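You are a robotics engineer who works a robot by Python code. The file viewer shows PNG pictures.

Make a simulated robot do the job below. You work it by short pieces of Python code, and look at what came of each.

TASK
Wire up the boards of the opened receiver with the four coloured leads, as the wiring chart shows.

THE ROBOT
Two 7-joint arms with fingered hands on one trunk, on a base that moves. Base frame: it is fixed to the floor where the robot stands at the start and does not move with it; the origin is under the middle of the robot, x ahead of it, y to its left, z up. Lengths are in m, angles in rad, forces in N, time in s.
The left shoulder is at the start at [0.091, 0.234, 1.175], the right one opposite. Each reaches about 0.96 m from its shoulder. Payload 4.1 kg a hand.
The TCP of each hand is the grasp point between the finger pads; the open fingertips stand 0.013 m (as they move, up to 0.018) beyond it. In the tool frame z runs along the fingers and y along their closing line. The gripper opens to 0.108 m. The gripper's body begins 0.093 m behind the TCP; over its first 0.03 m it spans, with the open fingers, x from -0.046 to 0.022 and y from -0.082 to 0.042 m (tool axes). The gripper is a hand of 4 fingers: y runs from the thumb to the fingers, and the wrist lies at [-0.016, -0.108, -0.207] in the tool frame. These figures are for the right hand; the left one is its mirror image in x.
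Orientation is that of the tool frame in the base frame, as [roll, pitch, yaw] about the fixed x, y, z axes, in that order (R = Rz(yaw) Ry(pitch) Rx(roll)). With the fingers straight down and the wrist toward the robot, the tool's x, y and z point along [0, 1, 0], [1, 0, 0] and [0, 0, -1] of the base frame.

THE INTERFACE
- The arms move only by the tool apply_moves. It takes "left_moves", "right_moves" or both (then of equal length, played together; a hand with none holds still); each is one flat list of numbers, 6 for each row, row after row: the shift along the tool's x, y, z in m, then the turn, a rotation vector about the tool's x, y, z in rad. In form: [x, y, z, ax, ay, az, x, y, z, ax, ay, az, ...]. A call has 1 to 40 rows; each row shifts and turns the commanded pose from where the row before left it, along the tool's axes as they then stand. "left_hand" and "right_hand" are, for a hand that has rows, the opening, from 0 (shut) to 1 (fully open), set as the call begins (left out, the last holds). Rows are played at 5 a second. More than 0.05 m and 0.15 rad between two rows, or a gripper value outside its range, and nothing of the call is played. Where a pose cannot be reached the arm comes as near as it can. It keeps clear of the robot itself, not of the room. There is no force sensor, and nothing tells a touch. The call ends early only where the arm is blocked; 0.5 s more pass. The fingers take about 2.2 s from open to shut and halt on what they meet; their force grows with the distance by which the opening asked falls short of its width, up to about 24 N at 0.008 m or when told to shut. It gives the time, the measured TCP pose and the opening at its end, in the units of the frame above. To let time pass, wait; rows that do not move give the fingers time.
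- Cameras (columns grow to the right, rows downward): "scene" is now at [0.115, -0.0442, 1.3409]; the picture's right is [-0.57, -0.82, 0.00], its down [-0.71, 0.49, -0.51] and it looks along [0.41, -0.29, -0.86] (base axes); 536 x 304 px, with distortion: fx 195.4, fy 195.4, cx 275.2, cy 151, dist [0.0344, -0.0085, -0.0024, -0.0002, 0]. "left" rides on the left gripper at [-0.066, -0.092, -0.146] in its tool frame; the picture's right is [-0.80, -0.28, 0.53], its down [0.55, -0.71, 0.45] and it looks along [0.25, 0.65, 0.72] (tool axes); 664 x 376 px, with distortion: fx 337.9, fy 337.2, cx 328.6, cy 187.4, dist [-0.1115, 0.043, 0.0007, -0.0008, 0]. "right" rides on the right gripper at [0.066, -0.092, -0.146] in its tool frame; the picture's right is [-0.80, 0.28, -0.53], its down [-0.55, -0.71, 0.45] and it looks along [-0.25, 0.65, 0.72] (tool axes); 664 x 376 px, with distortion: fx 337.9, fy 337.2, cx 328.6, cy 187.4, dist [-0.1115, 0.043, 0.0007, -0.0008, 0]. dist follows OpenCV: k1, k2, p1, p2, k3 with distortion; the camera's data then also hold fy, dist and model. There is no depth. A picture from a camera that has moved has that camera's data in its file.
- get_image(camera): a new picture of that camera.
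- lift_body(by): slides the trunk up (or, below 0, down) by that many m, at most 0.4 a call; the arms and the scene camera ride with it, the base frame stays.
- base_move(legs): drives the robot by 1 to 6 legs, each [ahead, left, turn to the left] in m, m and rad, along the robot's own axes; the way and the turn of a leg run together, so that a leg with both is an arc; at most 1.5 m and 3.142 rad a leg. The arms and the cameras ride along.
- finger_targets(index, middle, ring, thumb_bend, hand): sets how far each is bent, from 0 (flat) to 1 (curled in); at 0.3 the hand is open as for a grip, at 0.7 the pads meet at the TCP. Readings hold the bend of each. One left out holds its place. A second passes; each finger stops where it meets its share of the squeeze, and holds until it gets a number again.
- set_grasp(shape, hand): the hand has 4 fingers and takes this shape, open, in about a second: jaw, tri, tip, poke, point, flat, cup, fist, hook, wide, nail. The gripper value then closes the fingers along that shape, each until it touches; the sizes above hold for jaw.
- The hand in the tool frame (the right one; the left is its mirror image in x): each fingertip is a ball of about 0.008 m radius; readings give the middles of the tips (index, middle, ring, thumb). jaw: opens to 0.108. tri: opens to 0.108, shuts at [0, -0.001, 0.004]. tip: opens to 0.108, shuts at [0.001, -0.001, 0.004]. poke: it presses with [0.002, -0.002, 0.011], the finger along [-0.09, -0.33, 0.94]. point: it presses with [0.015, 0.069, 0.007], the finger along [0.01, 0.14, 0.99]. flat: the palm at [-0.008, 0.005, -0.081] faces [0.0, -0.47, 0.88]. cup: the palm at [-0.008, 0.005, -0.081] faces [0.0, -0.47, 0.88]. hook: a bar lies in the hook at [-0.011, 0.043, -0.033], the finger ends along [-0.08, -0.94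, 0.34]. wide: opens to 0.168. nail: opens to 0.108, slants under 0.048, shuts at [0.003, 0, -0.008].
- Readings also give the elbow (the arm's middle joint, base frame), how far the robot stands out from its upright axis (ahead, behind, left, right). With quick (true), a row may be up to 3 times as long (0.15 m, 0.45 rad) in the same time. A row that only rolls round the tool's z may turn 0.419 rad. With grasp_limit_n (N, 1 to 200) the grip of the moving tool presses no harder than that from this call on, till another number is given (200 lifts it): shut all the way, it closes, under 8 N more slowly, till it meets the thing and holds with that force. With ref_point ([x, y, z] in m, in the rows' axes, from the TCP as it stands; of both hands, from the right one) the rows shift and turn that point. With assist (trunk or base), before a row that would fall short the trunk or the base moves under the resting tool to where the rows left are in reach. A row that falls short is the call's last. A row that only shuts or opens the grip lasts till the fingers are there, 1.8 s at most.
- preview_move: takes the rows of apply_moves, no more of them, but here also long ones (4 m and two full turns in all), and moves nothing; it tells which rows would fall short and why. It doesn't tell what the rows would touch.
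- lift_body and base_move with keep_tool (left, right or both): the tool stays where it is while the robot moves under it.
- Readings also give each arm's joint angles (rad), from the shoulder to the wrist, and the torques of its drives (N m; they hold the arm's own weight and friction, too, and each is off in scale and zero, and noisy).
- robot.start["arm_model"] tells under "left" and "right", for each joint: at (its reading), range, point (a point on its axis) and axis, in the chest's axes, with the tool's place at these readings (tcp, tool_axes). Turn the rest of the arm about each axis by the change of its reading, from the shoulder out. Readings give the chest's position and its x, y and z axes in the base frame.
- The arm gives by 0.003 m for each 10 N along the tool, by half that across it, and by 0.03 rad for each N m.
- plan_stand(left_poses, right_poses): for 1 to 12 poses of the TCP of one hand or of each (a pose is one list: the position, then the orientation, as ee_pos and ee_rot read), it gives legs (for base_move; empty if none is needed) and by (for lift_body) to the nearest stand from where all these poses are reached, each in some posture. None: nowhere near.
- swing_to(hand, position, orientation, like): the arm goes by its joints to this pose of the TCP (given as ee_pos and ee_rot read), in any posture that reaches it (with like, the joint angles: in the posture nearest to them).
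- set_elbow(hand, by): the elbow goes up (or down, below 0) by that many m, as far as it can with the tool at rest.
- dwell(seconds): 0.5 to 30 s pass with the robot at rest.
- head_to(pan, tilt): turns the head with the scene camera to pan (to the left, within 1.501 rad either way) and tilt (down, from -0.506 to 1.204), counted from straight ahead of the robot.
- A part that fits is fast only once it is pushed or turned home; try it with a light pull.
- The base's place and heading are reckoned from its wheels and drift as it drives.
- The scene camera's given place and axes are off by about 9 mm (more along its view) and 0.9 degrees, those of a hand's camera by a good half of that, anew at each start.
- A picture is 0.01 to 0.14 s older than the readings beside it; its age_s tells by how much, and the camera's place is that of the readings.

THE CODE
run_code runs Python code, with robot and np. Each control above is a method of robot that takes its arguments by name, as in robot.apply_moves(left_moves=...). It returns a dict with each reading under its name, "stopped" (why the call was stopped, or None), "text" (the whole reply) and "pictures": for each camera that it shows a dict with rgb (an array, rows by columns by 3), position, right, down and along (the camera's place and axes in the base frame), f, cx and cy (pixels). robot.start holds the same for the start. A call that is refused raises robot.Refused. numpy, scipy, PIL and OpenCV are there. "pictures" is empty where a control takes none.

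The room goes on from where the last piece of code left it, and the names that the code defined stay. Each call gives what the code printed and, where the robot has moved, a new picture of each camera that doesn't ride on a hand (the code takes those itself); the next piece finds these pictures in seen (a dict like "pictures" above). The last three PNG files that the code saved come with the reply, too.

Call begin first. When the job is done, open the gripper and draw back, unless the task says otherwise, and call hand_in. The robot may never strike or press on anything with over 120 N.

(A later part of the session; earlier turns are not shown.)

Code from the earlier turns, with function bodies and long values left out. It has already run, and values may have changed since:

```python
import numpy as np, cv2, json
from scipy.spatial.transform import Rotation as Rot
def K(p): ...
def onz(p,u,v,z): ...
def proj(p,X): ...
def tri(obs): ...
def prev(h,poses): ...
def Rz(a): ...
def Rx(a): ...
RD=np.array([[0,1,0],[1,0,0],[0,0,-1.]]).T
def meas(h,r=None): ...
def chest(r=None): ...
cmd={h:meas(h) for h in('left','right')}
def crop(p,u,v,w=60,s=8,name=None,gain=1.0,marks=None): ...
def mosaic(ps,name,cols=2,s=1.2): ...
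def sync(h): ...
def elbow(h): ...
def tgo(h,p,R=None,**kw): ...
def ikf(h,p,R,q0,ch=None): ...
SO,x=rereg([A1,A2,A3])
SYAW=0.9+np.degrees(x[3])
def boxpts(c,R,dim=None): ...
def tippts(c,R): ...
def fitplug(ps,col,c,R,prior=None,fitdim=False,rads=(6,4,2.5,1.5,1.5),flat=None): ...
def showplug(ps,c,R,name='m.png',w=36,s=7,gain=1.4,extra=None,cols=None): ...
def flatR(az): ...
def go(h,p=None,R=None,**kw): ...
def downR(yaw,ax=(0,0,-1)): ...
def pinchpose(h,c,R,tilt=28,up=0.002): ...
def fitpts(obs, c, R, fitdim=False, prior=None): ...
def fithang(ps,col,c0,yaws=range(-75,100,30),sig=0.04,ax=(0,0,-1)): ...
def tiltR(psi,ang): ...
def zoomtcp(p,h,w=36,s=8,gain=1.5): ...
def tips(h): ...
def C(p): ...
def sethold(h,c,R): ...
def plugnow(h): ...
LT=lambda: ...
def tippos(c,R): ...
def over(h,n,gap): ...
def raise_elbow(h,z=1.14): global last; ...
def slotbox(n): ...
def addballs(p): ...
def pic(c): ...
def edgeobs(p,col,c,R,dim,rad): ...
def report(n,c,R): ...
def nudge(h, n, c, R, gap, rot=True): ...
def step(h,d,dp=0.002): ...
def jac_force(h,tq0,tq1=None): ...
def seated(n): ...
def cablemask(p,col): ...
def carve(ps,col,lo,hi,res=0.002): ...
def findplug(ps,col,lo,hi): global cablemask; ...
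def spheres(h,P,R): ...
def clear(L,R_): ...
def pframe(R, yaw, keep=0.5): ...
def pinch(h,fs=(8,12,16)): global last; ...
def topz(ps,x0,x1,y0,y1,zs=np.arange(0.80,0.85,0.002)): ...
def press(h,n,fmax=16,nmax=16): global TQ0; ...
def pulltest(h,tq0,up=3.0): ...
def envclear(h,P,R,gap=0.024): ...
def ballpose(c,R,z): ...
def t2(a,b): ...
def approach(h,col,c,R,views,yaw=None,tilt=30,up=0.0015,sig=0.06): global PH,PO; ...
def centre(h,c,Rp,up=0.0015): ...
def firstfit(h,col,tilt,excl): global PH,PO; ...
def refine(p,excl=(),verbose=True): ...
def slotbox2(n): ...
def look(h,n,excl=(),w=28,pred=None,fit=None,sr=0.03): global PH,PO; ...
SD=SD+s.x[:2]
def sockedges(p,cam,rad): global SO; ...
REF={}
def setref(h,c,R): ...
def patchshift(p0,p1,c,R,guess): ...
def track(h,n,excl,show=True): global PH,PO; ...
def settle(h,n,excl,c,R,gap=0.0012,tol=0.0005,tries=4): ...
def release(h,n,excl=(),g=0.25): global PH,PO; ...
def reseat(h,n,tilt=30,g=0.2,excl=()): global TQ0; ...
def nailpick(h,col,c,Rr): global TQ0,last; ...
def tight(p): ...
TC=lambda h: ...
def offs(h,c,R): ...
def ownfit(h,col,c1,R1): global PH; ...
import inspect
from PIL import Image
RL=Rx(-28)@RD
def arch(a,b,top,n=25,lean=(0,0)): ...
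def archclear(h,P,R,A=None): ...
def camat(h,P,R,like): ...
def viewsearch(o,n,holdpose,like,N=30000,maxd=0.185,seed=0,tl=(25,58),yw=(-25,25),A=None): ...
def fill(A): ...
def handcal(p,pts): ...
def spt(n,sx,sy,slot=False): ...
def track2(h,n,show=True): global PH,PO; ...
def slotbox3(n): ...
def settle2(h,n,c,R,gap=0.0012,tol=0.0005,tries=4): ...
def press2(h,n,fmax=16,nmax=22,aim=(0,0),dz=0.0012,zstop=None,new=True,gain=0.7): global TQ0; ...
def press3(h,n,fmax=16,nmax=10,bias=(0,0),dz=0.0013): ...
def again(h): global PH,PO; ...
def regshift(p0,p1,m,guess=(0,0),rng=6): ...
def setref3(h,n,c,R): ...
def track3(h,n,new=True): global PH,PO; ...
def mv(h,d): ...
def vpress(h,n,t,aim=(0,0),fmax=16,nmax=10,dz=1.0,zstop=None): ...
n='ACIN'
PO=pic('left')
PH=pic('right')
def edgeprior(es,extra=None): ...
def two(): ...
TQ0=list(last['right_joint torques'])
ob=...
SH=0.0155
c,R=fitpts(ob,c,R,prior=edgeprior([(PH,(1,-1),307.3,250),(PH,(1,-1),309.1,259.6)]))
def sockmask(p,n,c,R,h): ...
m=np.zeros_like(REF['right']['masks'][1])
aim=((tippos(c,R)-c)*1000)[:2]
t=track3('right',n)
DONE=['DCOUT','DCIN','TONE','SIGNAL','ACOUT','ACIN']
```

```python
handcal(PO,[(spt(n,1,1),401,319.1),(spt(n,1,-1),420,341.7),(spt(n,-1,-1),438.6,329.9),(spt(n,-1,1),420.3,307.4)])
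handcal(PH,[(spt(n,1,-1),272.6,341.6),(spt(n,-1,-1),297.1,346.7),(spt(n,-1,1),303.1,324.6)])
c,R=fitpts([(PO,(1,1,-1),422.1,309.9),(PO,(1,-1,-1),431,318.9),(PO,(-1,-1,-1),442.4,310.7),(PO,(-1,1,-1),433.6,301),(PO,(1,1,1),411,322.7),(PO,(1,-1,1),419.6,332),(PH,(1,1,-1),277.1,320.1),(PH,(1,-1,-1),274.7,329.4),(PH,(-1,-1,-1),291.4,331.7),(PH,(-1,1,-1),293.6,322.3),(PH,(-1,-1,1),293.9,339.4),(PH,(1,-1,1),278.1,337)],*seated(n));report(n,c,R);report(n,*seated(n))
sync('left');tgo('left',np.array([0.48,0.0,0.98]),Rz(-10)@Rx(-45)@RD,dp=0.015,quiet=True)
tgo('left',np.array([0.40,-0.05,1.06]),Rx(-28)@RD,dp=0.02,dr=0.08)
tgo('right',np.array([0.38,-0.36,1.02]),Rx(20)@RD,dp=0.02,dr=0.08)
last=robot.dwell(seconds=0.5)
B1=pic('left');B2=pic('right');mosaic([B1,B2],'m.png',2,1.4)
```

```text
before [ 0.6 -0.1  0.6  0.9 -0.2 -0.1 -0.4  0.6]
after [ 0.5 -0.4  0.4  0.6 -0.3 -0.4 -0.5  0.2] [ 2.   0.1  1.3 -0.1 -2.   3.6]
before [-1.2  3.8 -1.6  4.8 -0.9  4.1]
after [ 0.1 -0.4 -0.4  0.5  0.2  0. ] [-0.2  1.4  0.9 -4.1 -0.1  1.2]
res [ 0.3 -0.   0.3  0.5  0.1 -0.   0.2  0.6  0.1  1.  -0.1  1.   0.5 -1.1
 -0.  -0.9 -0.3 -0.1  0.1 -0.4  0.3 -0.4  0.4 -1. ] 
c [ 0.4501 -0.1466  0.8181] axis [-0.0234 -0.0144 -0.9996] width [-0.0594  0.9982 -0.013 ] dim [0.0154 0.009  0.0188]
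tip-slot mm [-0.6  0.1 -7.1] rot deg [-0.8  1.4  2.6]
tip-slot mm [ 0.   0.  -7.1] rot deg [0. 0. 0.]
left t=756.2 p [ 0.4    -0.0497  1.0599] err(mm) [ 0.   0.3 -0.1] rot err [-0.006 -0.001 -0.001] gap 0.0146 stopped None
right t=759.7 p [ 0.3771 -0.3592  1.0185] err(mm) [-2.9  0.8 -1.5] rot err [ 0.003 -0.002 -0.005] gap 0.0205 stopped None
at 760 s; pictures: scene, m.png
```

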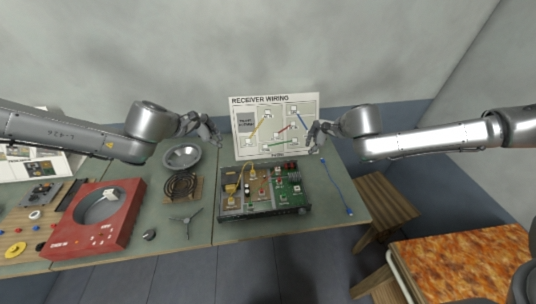

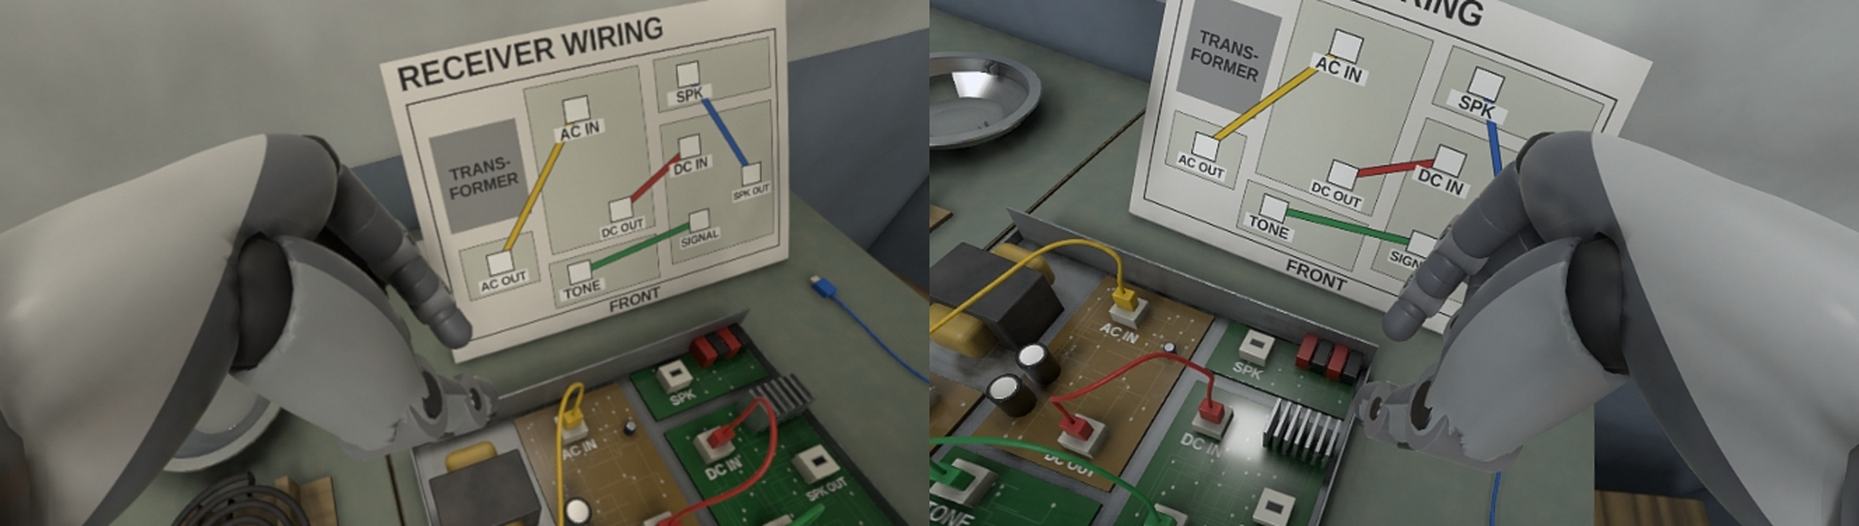

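```python
sync('right');sync('left')
Rr=Rz(95)@RD
way=[(np.array([0.30,-0.46,1.0]),Rz(45)@Rx(8)@RD),(np.array([0.232,-0.515,0.92]),Rr),(np.array([0.232,-0.515,0.783]),Rr)]
print(prev('right',way)['text'][:900])
print(last['right_joint angles'],chest())
print(ikf('right',way[-1][0],Rr,last['right_joint angles']))
```

```text
every row is in reach
right fingertips at the last pose, as now bent (base frame): [[0.376, -0.402, 0.779], [0.394, -0.419, 0.835], [0.411, -0.415, 0.844], [0.392, -0.436, 0.781]]
[1.197, 1.272, -1.616, 2.168, 0.515, -0.719, 1.824] (array([-0.2318, -0.164 ,  1.3037]), array([[ 1.    , -0.0018,  0.004 ],
       [ 0.0018,  1.    , -0.0003],
       [-0.004 ,  0.0004,  1.    ]]))
(0.0002, 0.64, array([ 0.94,  1.2 , -1.92,  1.45, -0.38,  0.64,  0.92]), array([ 0.06, -0.72,  1.24]))
at 760 s; pictures: scene
```

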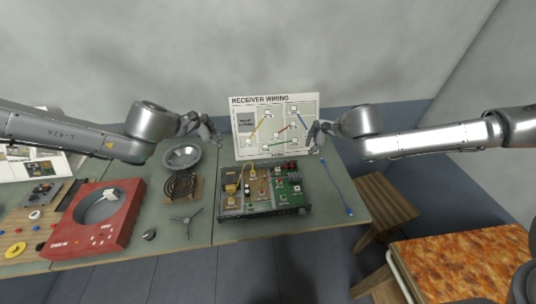

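```python
tgo('right',*way[0],dp=0.02,dr=0.1,quiet=True)
last=robot.set_grasp(shape='nail',hand='right');sync('right')
tgo('right',np.array([0.232,-0.515,0.88]),Rr,dp=0.02,dr=0.1,grip=0.27,grasp_limit_n=5);print(elbow('right'))
last=robot.dwell(seconds=0.5)
Y1=pic('right');u,v=proj(C(Y1),[0.232,-0.515,0.7853])[0];print(u,v)
mosaic([Y1],'m.png',1,2);crop(Y1,u,v,45,8,name='m2.png',gain=1.4);tips('right')
```

```text
right t=767.9 p [ 0.2305 -0.5158  0.8805] err(mm) [-1.5 -0.8  0.5] rot err [0.    0.003 0.002] gap 0.028 stopped None
[ 0.0681 -0.7134  1.3594]
263.58515126558285 295.0644822083475
right tips [ 0.0021  0.0225 -0.0069] [-0.0008 -0.0229 -0.0088] dist 0.0455 gap 0.028
at 768 s; pictures: scene, m.png, m2.png
```

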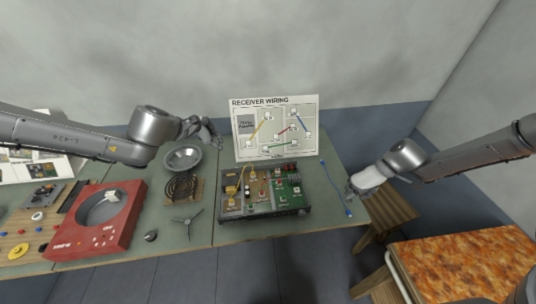

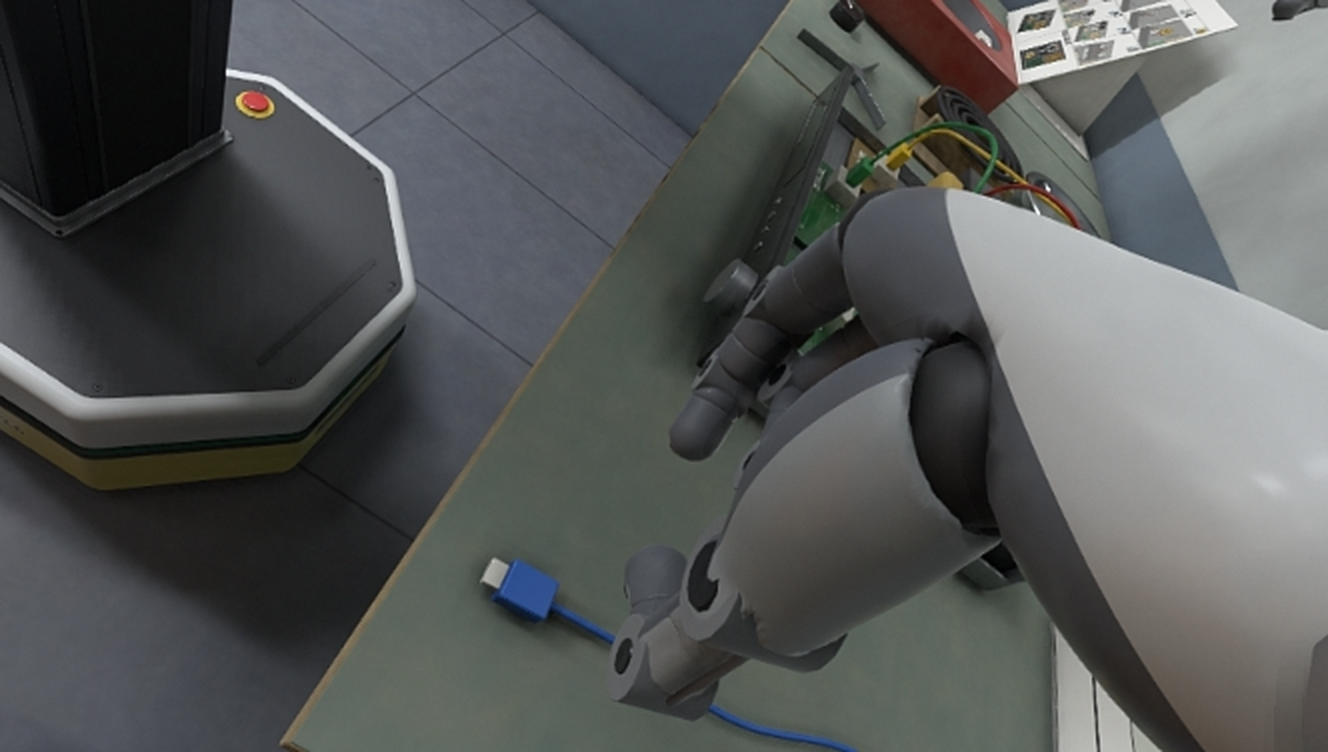

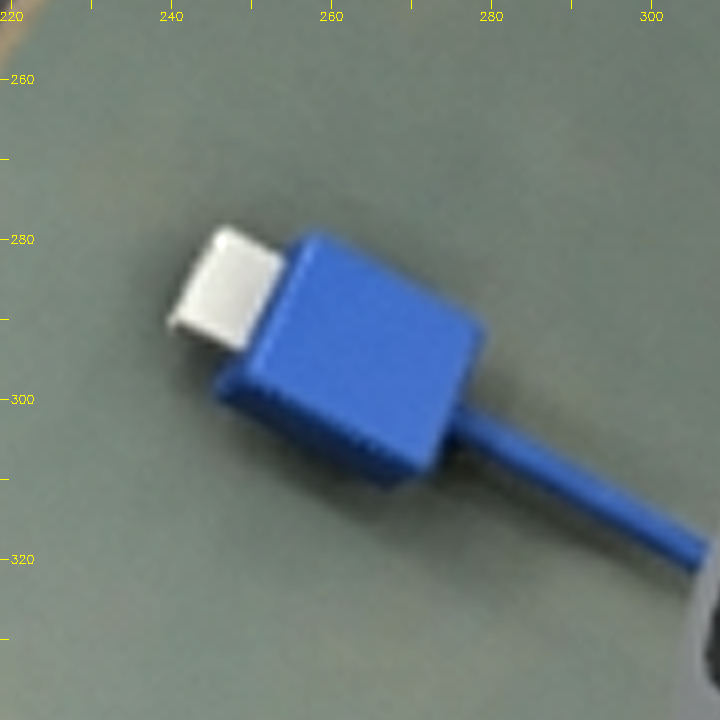

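```python
a=onz(C(Y1),*[248,287],0.7875) if True else None
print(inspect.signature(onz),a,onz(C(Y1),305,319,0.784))
best=None
for az in (170,180,190):
    c,R=fitplug([Y1],'blue',[0.232,-0.515,0.7853],flatR(az),flat=0.7853)
print(np.degrees(np.arctan2(R[1,2],R[0,2])))
showplug([Y1],c,R,w=32,s=7)
```

```text
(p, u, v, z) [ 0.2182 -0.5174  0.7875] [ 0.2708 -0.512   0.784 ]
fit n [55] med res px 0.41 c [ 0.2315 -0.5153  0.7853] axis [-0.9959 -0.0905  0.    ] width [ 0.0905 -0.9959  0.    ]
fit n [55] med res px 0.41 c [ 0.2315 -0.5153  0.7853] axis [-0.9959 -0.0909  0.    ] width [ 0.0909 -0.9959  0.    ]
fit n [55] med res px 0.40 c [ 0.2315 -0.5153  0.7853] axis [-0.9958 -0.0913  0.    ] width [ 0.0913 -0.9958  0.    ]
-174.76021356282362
at 768 s; pictures: m.png
```

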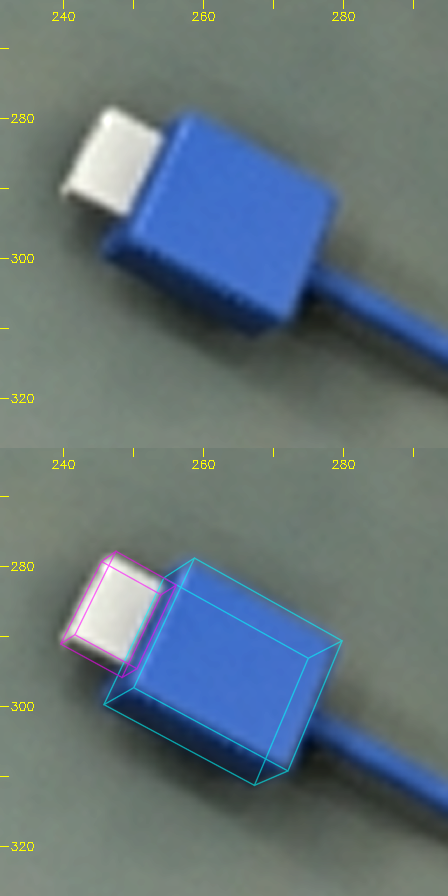

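```python
nailpick('right','blue',c,Rr)
Y2=pic('right');mosaic([Y2],'m.png',1,2);Image.fromarray(zoomtcp(Y2,'right',45,8)).save('m2.png');print(elbow('right'))
```

```text
right t=771.2 p [ 0.2322 -0.5166  0.801 ] err(mm) [ 0.2 -1.4  1. ] rot err [-0.001 -0.001  0.   ] gap 0.028 stopped None
fit n [44] med res px 0.42 c [ 0.2323 -0.5148  0.7853] axis [-0.999  -0.0455 -0.0006] width [ 0.0455 -0.999  -0.0002]
shift [ 0.7149  0.5496 -0.0063]
right t=772.3 p [ 0.2321 -0.516   0.7862] err(mm) [-0.6 -1.3 -0.8] rot err [-0.001 -0.001  0.   ] gap 0.028 stopped None
[ 0.2324 -0.516   0.7848] [-0.2 -0.  -0.1]
[ 0.2322 -0.5164  0.7833] [-0.1 -0.4  0.1]
[ 0.2305 -0.5158  0.7813] [ 0.1  0.7 -0.4]
[ 0.2307 -0.5154  0.7808] [-0.3  1.5  0.9]
[ 0.2307 -0.5157  0.7807] [0.1 0.7 1.6]
[ 0.2308 -0.5157  0.7805] [-2.8 -0.5  7.2]
right tips [ 0.0018  0.0149 -0.0082] [ 0.0002 -0.0142 -0.0091] dist 0.0292 gap 0.0142
right tips [ 0.0023  0.0154 -0.0097] [ 0.0002 -0.0142 -0.0091] dist 0.0297 gap 0.0147
right t=779.1 p [ 0.2318 -0.5149  0.8095] err(mm) [-0.9 -0.2 -1.2] rot err [-0.001 -0.002  0.001] gap 0.0137 stopped None
right tips [ 0.0018  0.0144 -0.0081] [ 0.0002 -0.0142 -0.0091] dist 0.0287 gap 0.0137
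[ 0.0723 -0.7133  1.2903]
at 779 s; pictures: scene, m.png, m2.png
```

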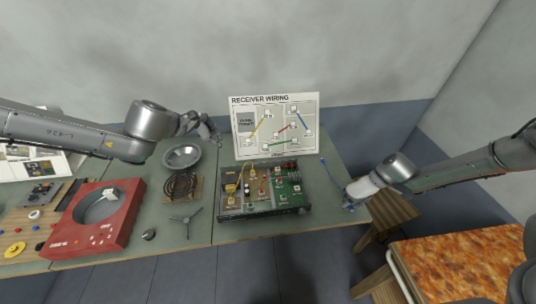

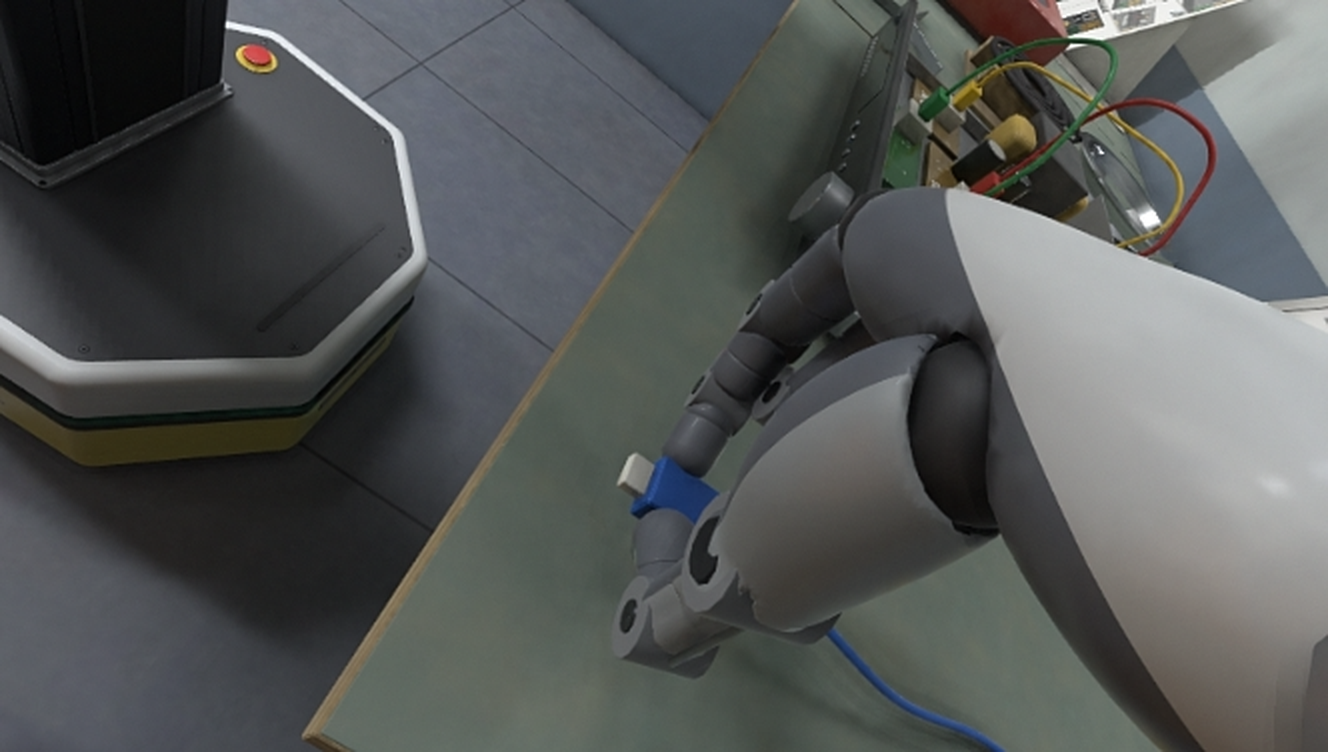

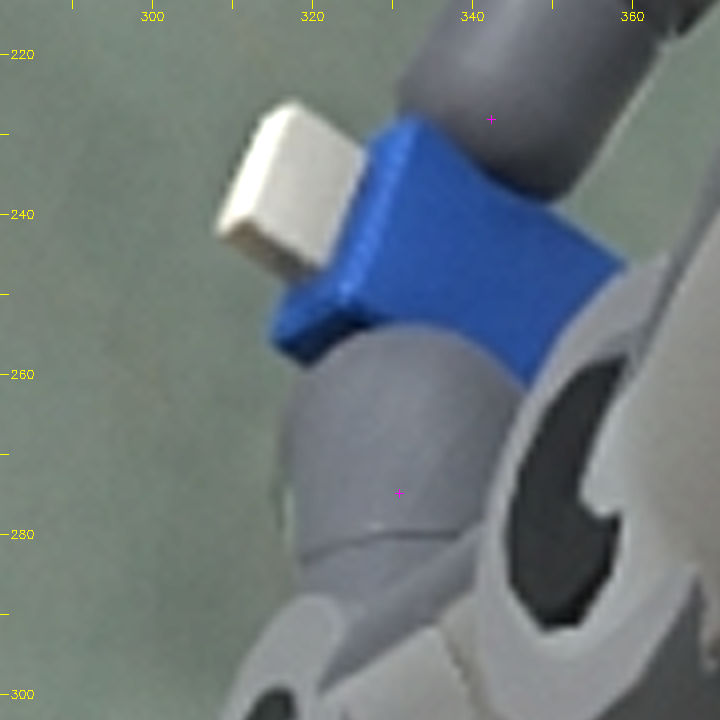

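```python
go('right',np.array([0.26,-0.508,0.90]),dp=0.01,quiet=True);tips('right')
go('right',np.array([0.34,-0.495,1.0]),dp=0.012,quiet=True);tips('right')
go('right',np.array([0.37,-0.485,1.08]),Rz(88)@RD,dp=0.012,quiet=True);tips('right')
tgo('right',np.array([0.35,-0.46,1.16]),Rz(82)@RD,dp=0.012,quiet=True)
tgo('right',np.array([0.34,-0.39,1.19]),Rz(75)@RD,dp=0.01);tips('right');print(elbow('right'))
PL=np.array([0.42,-0.31,0.99]);print(clear((PL,RL),meas('right')),archclear('left',PL,RL))
tgo('left',np.array([0.41,-0.22,1.03]),RL,dp=0.02,grip=0.33,grasp_limit_n=4,quiet=True)
tgo('left',PL,RL,dp=0.015)
last=robot.dwell(seconds=1.5)
M1=pic('left');M2=pic('right');M3=pic('scene');mosaic([M1,M2],'m.png',2,1.4)
```

```text
right tips [ 0.0018  0.0144 -0.0081] [ 0.0002 -0.0142 -0.0091] dist 0.0287 gap 0.0137
right tips [ 0.0027  0.0135 -0.0081] [ 0.0002 -0.0142 -0.0091] dist 0.0278 gap 0.0122
right tips [ 0.0027  0.0135 -0.0081] [ 0.0002 -0.0142 -0.0091] dist 0.0278 gap 0.0123
right t=792.4 p [ 0.3373 -0.3902  1.1887] err(mm) [-2.7 -0.2 -1.3] rot err [-0.002 -0.005  0.002] gap 0.0123 stopped None
right tips [ 0.0027  0.0135 -0.0081] [ 0.0002 -0.0142 -0.0091] dist 0.0278 gap 0.0123
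[ 0.0569 -0.6823  1.4886]
(0.047, (17, 0)) 0.07023590003796981
left t=798.1 p [ 0.4214 -0.3086  0.9873] err(mm) [ 1.4  1.4 -2.7] rot err [ 0.005  0.001 -0.002] gap 0.0338 stopped None
at 800 s; pictures: scene, m.png
```

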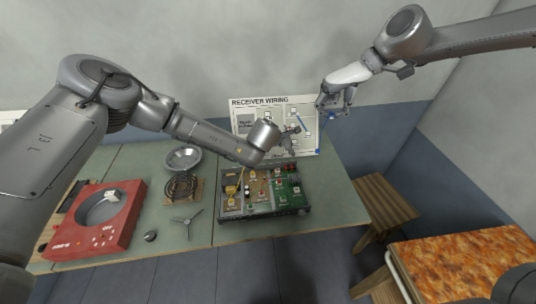

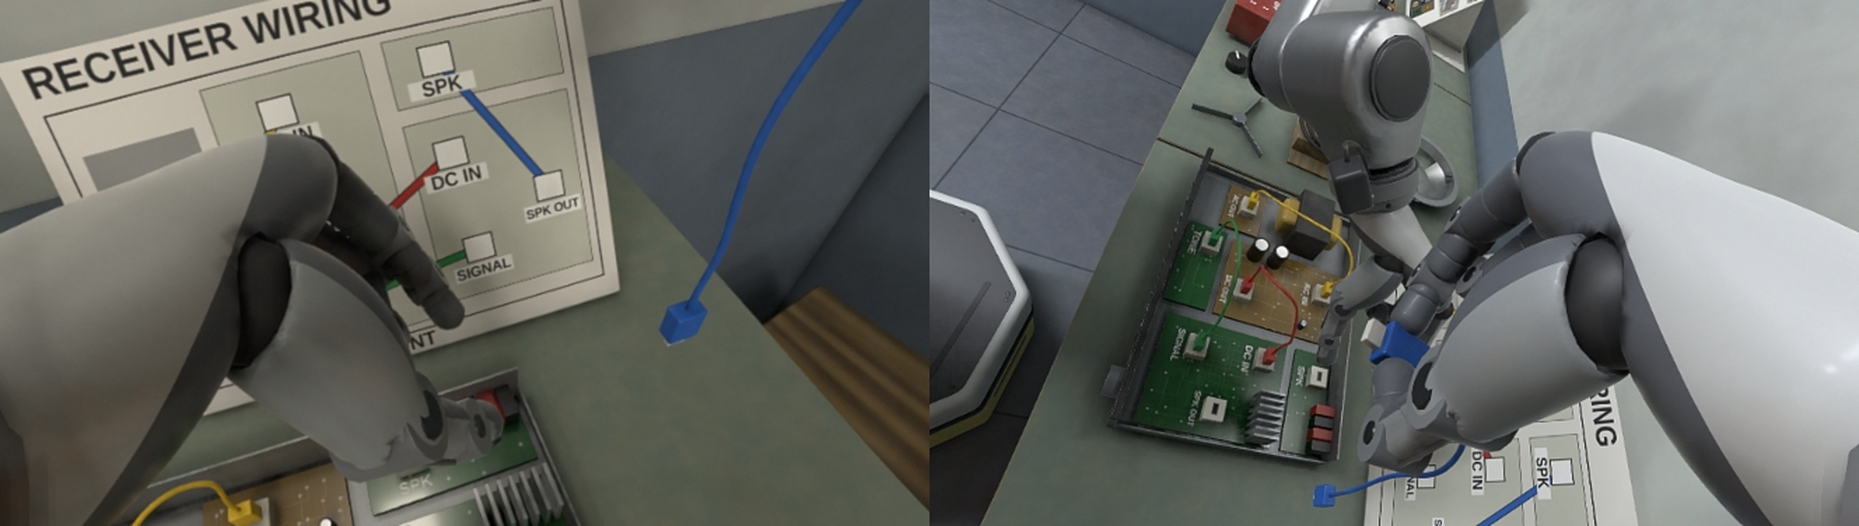

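```python
X,r=tri([(C(M1),487.9,229.3),(C(M2),281,352.9)]);print(X,r)
c,R=fithang([M1,M2],'blue',X,yaws=range(-60,61,30),sig=0.15)
showplug([M1,M2],c,R,w=28,s=9)
```

```text
[ 0.4181 -0.4116  0.9641] [0.0001, 0.0001]
iou 0.873 [ 0.4193 -0.4124  0.9625] axis [-0.0405 -0.0172 -0.999 ] yaw 1.1
iou 0.873 [ 0.4193 -0.4124  0.9626] axis [-0.0406 -0.0171 -0.999 ] yaw 1.1
iou 0.873 [ 0.4193 -0.4124  0.9625] axis [-0.0406 -0.0167 -0.999 ] yaw 1.1
iou 0.762 [ 0.4194 -0.4121  0.963 ] axis [-0.1154  0.1312 -0.9846] yaw -38.2
at 800 s; pictures: m.png
```

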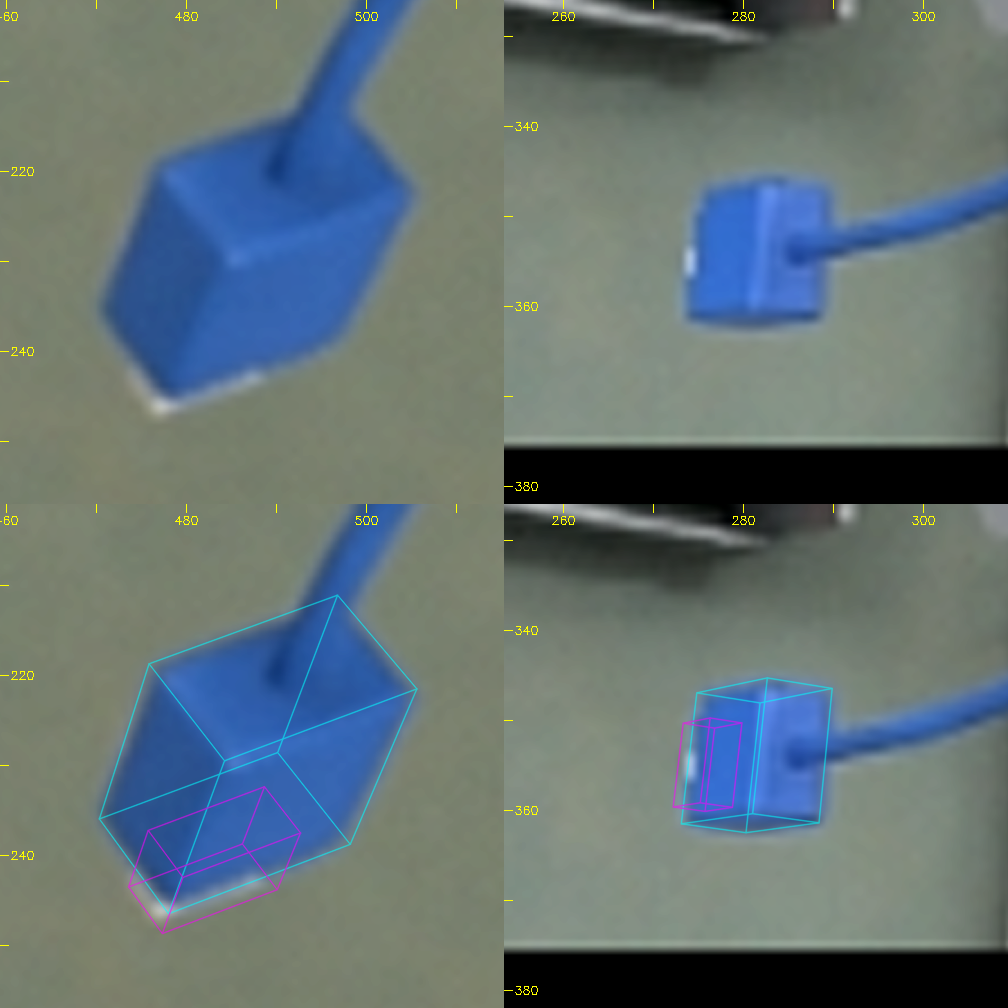

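```python
TILTL=21
p,Rt=pinchpose('left',c,R,tilt=TILTL,up=0.003)
print(clear((p,Rt),meas('right')),clear((p+[0,0.04,0],Rt),meas('right')),clear((p+[0,0.08,0.01],Rt),meas('right')),archclear('left',p,Rt))
sp,rr=spheres('right',*meas('right'));print(sp[:3],sp[10:13])
print(prev('left',[(p,Rt)])['text'][:100])
```

```text
(-0.001, (16, 0)) (0.02, (17, 0)) (0.021, (17, 0)) 0.1290567105387064
[[ 0.3428 -0.3725  1.1855]
 [ 0.3325 -0.4111  1.1855]
 [ 0.3418 -0.3598  1.2135]] [[ 0.3286 -0.4256  1.2065]
 [ 0.3307 -0.4365  1.2335]
 [ 0.3334 -0.4373  1.2635]]
every row is in reach
left fingertips at the last pose, as now bent (base frame): [[0.552, -0.252, 0
at 800 s; pictures: scene
```

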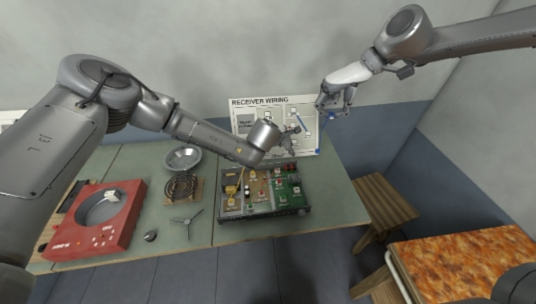

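```python
Rn=tiltR(-15,25)@Rz(75)@RD;Pn=np.array([0.365,-0.40,1.205])
print(prev('right',[(Pn,Rn)])['text'][:300],clear(meas('left'),(Pn,Rn)),envclear('right',Pn,Rn))
tgo('right',Pn,Rn,dp=0.008,dr=0.04);tips('right');last=robot.dwell(seconds=1.5)
M1=pic('left');M2=pic('right');M3=pic('scene');mosaic([M1,M2],'m.png',2,1.4)
```

```text
every row is in reach
right fingertips at the last pose, as now bent (base frame): [[0.468, -0.255, 1.213], [0.503, -0.27, 1.257], [0.522, -0.271, 1.256], [0.472, -0.283, 1.213]] (0.072, (17, 0)) {}
right t=802.7 p [ 0.3627 -0.4024  1.2062] err(mm) [-2.3 -2.4  1.2] rot err [ 0.001 -0.001  0.005] gap 0.0123 stopped None
right tips [ 0.0027  0.0135 -0.0081] [ 0.0002 -0.0142 -0.0091] dist 0.0278 gap 0.0123
at 804 s; pictures: scene, m.png
```

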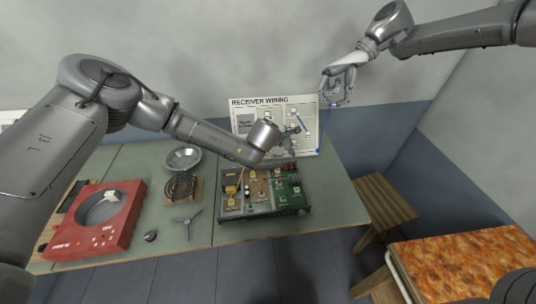

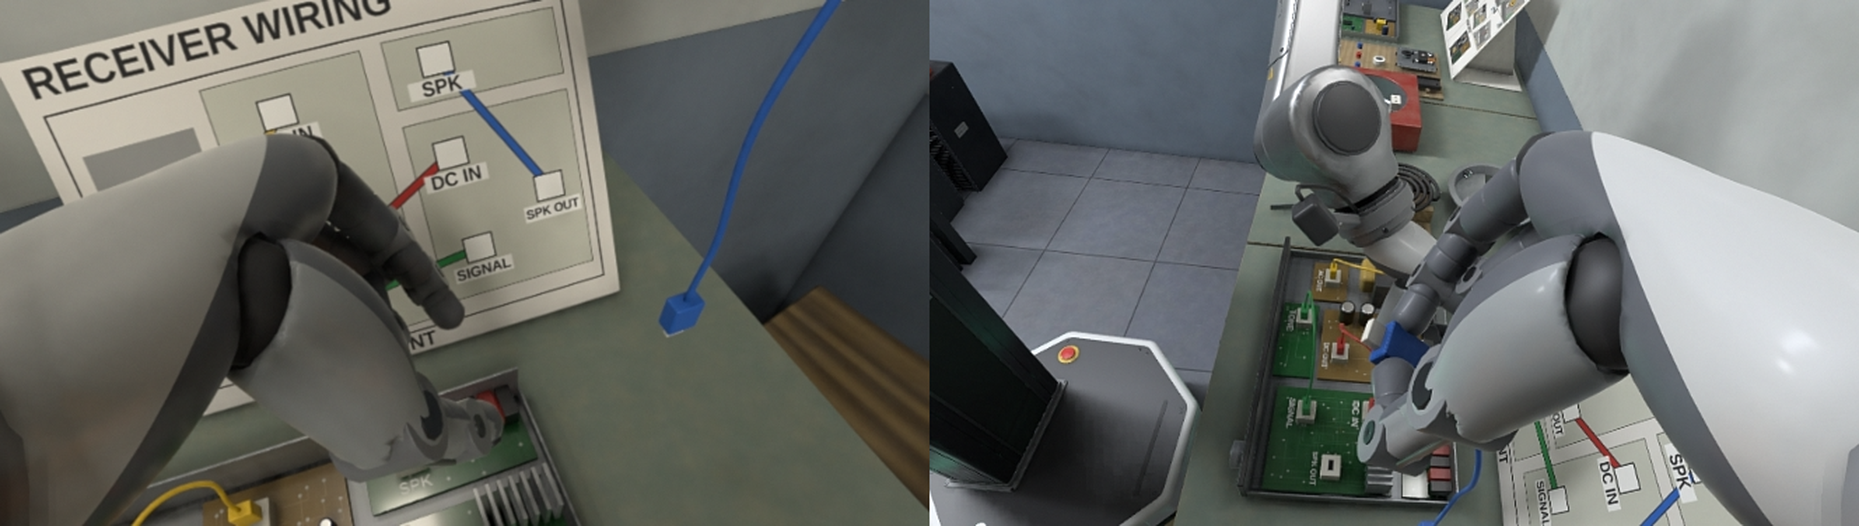

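```python
c1,R1=fitplug([M1],'blue',c+[0.004,0,0.0],R,rads=(7,5,3,2,1.5),prior=lambda c_,R_:Rot.from_matrix(R_@R.T).as_rotvec()/0.08)
p,Rt=pinchpose('left',c1,R1,tilt=TILTL,up=0.003)
print(clear((p,Rt),meas('right')),clear((p+[0,0.045,0],Rt),meas('right')))
sync('left');tgo('left',p+[0,0.045,0],Rt,dp=0.012,dr=0.06);last=robot.dwell(seconds=0.8)
M2=pic('left')
c2,R2=fitplug([M1,M2],'blue',c1,R1,rads=(7,5,3,2,1.5),prior=lambda c_,R_:Rot.from_matrix(R_@R1.T).as_rotvec()/0.08)
showplug([M1,M2],c2,R2,w=32,s=8)
p,Rt=pinchpose('left',c2,R2,tilt=TILTL,up=0.003);print(clear((p,Rt),meas('right')))
```

```text
fit n [67] med res px 0.16 c [ 0.4253 -0.4162  0.9598] axis [-0.0286 -0.0218 -0.9994] width [-0.0235  0.9995 -0.0211]
(0.025, (16, 0)) (0.046, (17, 0))
left t=806.0 p [ 0.4252 -0.3713  0.9652] err(mm) [-0.2 -1.5 -0.9] rot err [-0.004  0.     0.002] gap 0.0338 stopped None
fit n [67, 55] med res px 0.36 c [ 0.4281 -0.42    0.9536] axis [-0.0396  0.0205 -0.999 ] width [-0.0073  0.9998  0.0208]
(0.016, (16, 0))
at 807 s; pictures: scene, m.png
```

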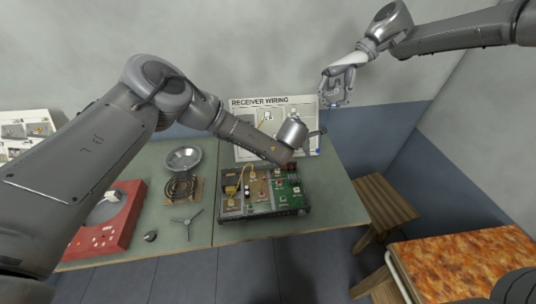

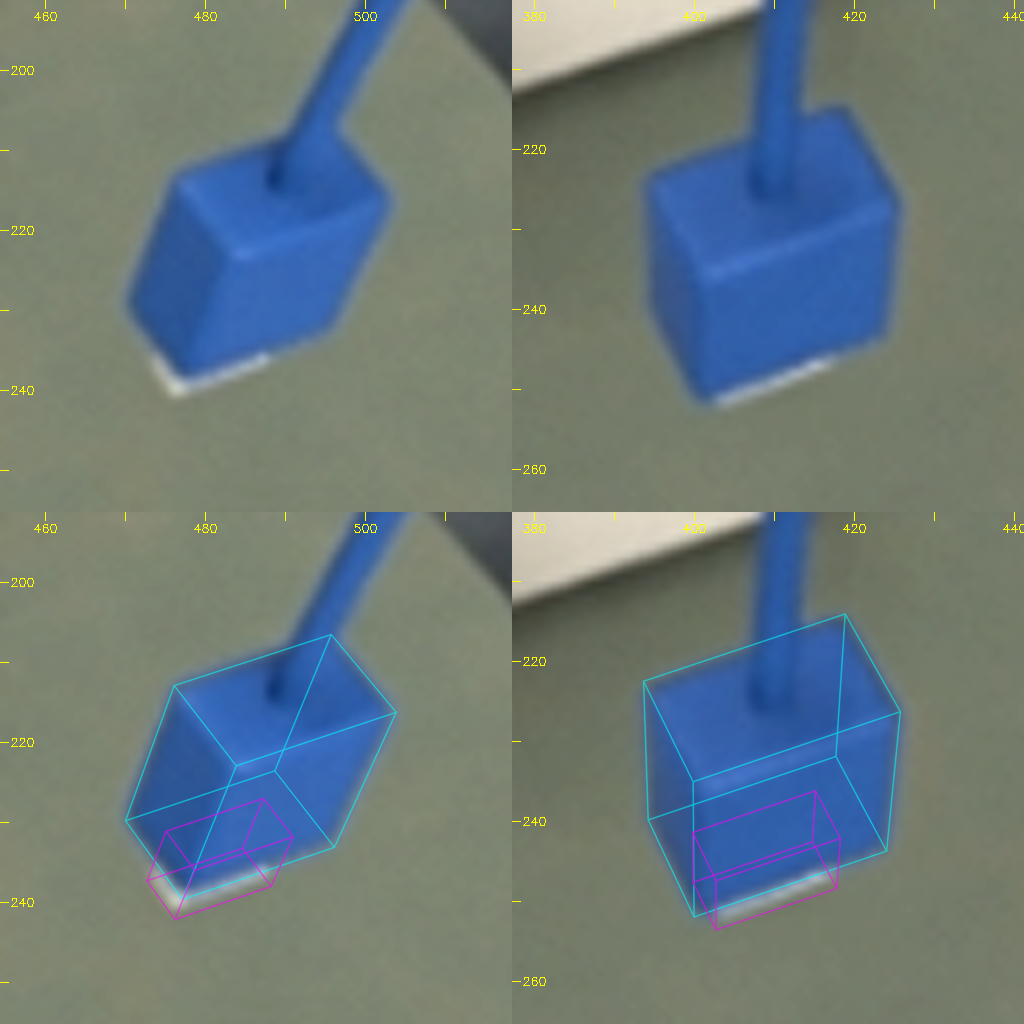

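```python
Rp=R2.copy()
p,Rt=pinchpose('left',c2,Rp,tilt=TILTL+1,up=0.003);print(clear((p,Rt),meas('right')))
sync('left');tgo('left',p,Rt,dp=0.008);last=robot.dwell(seconds=1.0)
PH=pic('left');PO=pic('right')
c3,R3=fitplug([M1,M2,PH],'blue',c2,R2,rads=(5,3,2,1.5),prior=lambda c_,R_:Rot.from_matrix(R_@R2.T).as_rotvec()/0.05);print(offs('left',c3,Rp))
c4,R4=ownfit('left','blue',c3,R3);print(offs('left',c4,Rp))
c5,R5=fitplug([tight(PH)],'blue',c4,R4,rads=(3,2,1.5));print(offs('left',c5,Rp))
showplug([M1,M2,PH,tight(PH)],c3,R3,w=32,s=7);mosaic([PH,PO],'m2.png',2,1.4)
```

```text
(0.019, (16, 0))
left t=808.7 p [ 0.4293 -0.4181  0.9625] err(mm) [1.  0.7 2.6] rot err [ 0.004 -0.     0.   ] gap 0.0338 stopped None
fit n [67, 55, 56] med res px 0.34 c [ 0.4283 -0.4203  0.9529] axis [-0.0307  0.0177 -0.9994] width [-0.0272  0.9995  0.0186]
[ 0.1485 -0.3957 -6.1319]
fit n [56] med res px 0.19 c [ 0.4297 -0.4193  0.9529] axis [ 0.0042  0.0064 -1.    ] width [-0.0477  0.9988  0.0062]
[-0.8342 -1.7786 -6.0711]
fit n [56] med res px 0.09 c [ 0.4284 -0.4195  0.9557] axis [ 0.0181  0.0051 -0.9998] width [-0.048   0.9988  0.0043]
[-0.7341 -0.3484 -3.323 ]
at 810 s; pictures: scene, m.png, m2.png
```

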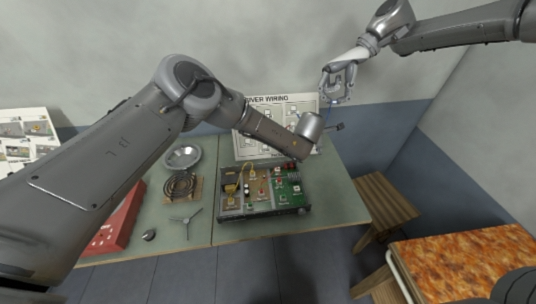

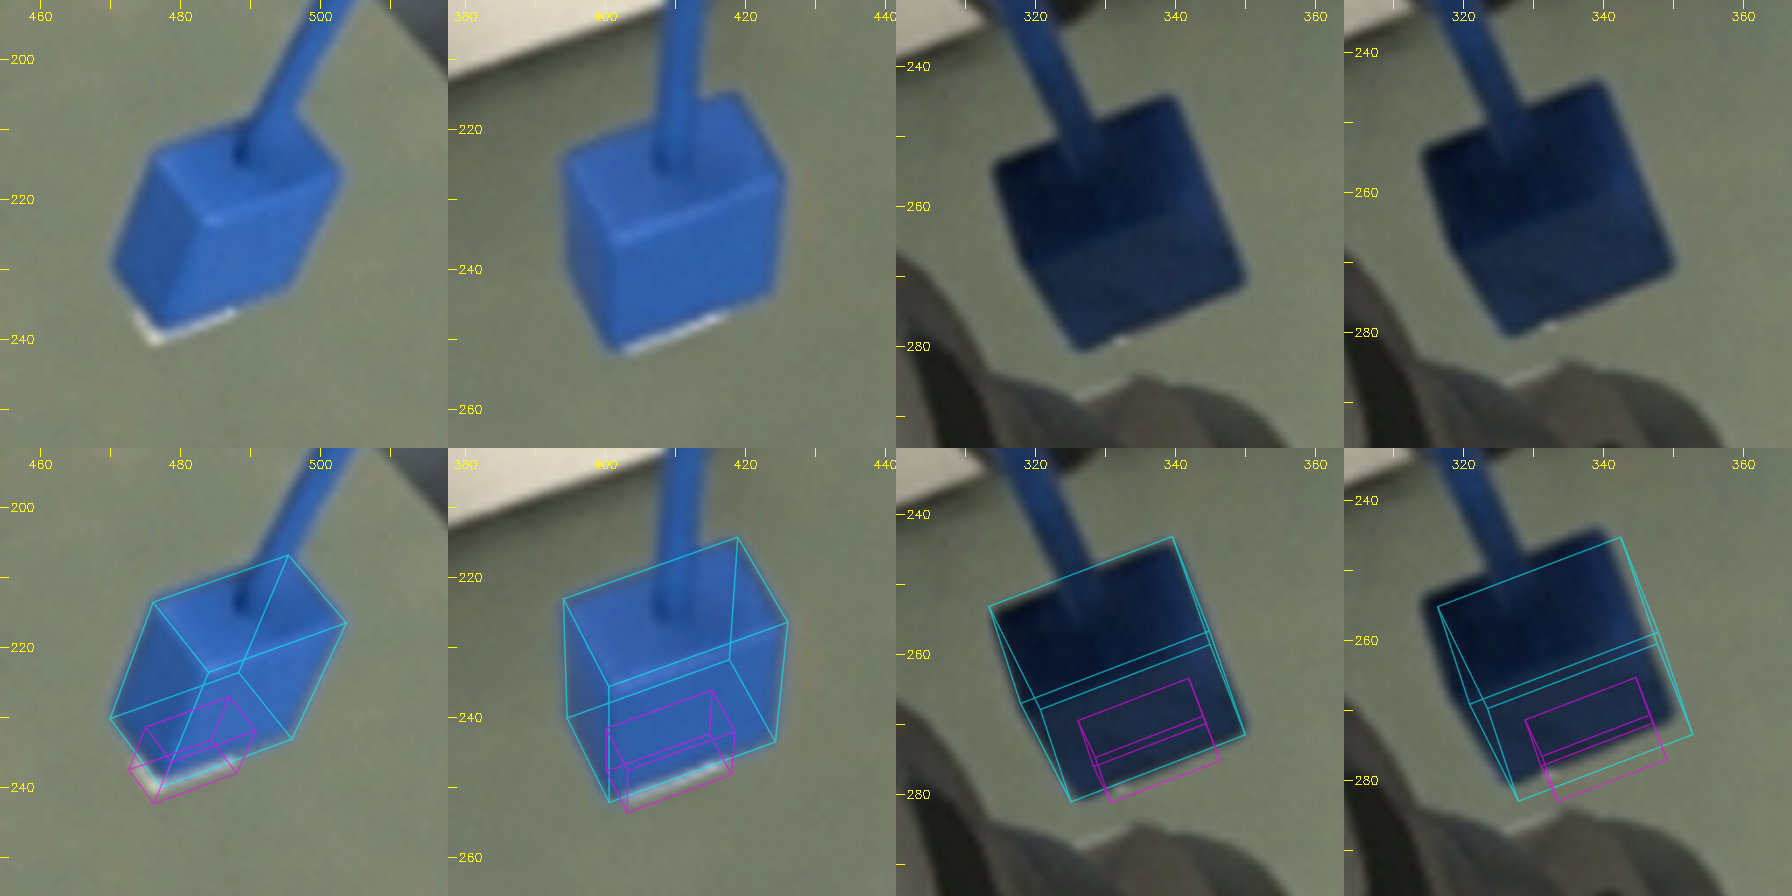

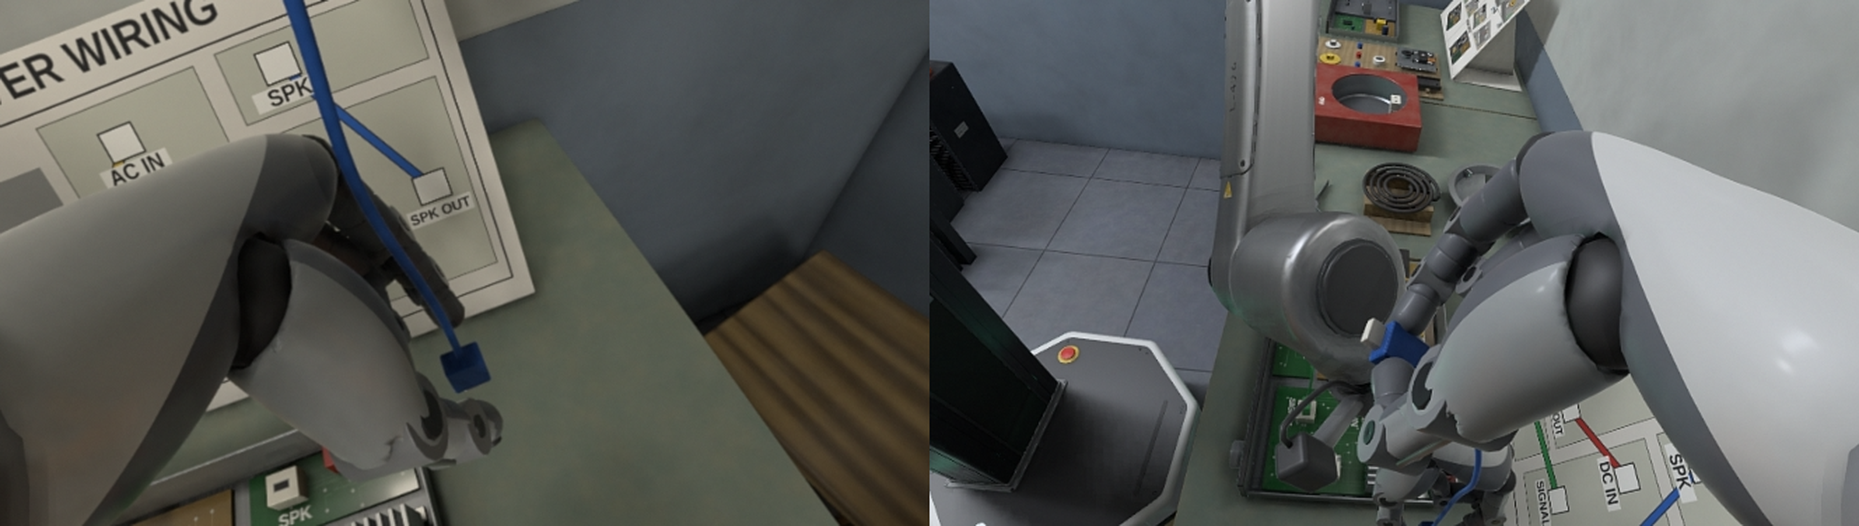

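```python
cc=(2*c4+c5)/3
centre('left',cc,Rp,up=0.002);last=robot.dwell(seconds=0.6)
c6,R6=ownfit('left','blue',cc,R4);e=offs('left',c6,Rp);print(e)
c7,R7=fitplug([tight(PH)],'blue',c6,R6,rads=(3,2,1.5));print(offs('left',c7,Rp))
P0=PH
if abs(e[0])<1.2 and abs(e[1])<3 and abs(e[2]+2)<2.5:
    pinch('left',fs=(7,9))
PH=pic('left')
mosaic([zoomtcp(P0,'left',40,8,gain=2.2),zoomtcp(PH,'left',40,8,gain=2.2)],'m2.png',2,1)
```

```text
left t=810.6 p [ 0.4305 -0.4154  0.9595] err(mm) [1.  2.5 2.8] rot err [ 0.005 -0.     0.001] gap 0.0338 stopped None
fit n [56] med res px 0.24 c [ 0.4291 -0.4185  0.9539] axis [-0.0075  0.0015 -1.    ] width [-0.0528  0.9986  0.0019]
[ 0.8585  0.3985 -2.2542]
fit n [56] med res px 0.12 c [ 0.4278 -0.4186  0.9566] axis [ 0.0019  0.0033 -1.    ] width [-0.0543  0.9985  0.0032]
[0.916  1.7976 0.3799]
left tips [-0.0013  0.0117  0.0043] [-0.0026 -0.0121  0.0021] dist 0.0239 gap 0.0138
left tips [-0.0008  0.0106  0.0033] [-0.0026 -0.0121  0.0021] dist 0.0228 gap 0.0138
7 left tips [-0.0002  0.0106  0.0037] [-0.0011 -0.0107  0.002 ] dist 0.0214 gap 0.0113
9 left tips [-0.0008  0.0109  0.0044] [-0.0011 -0.011   0.0028] dist 0.0220 gap 0.0096
at 816 s; pictures: scene, m2.png
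```

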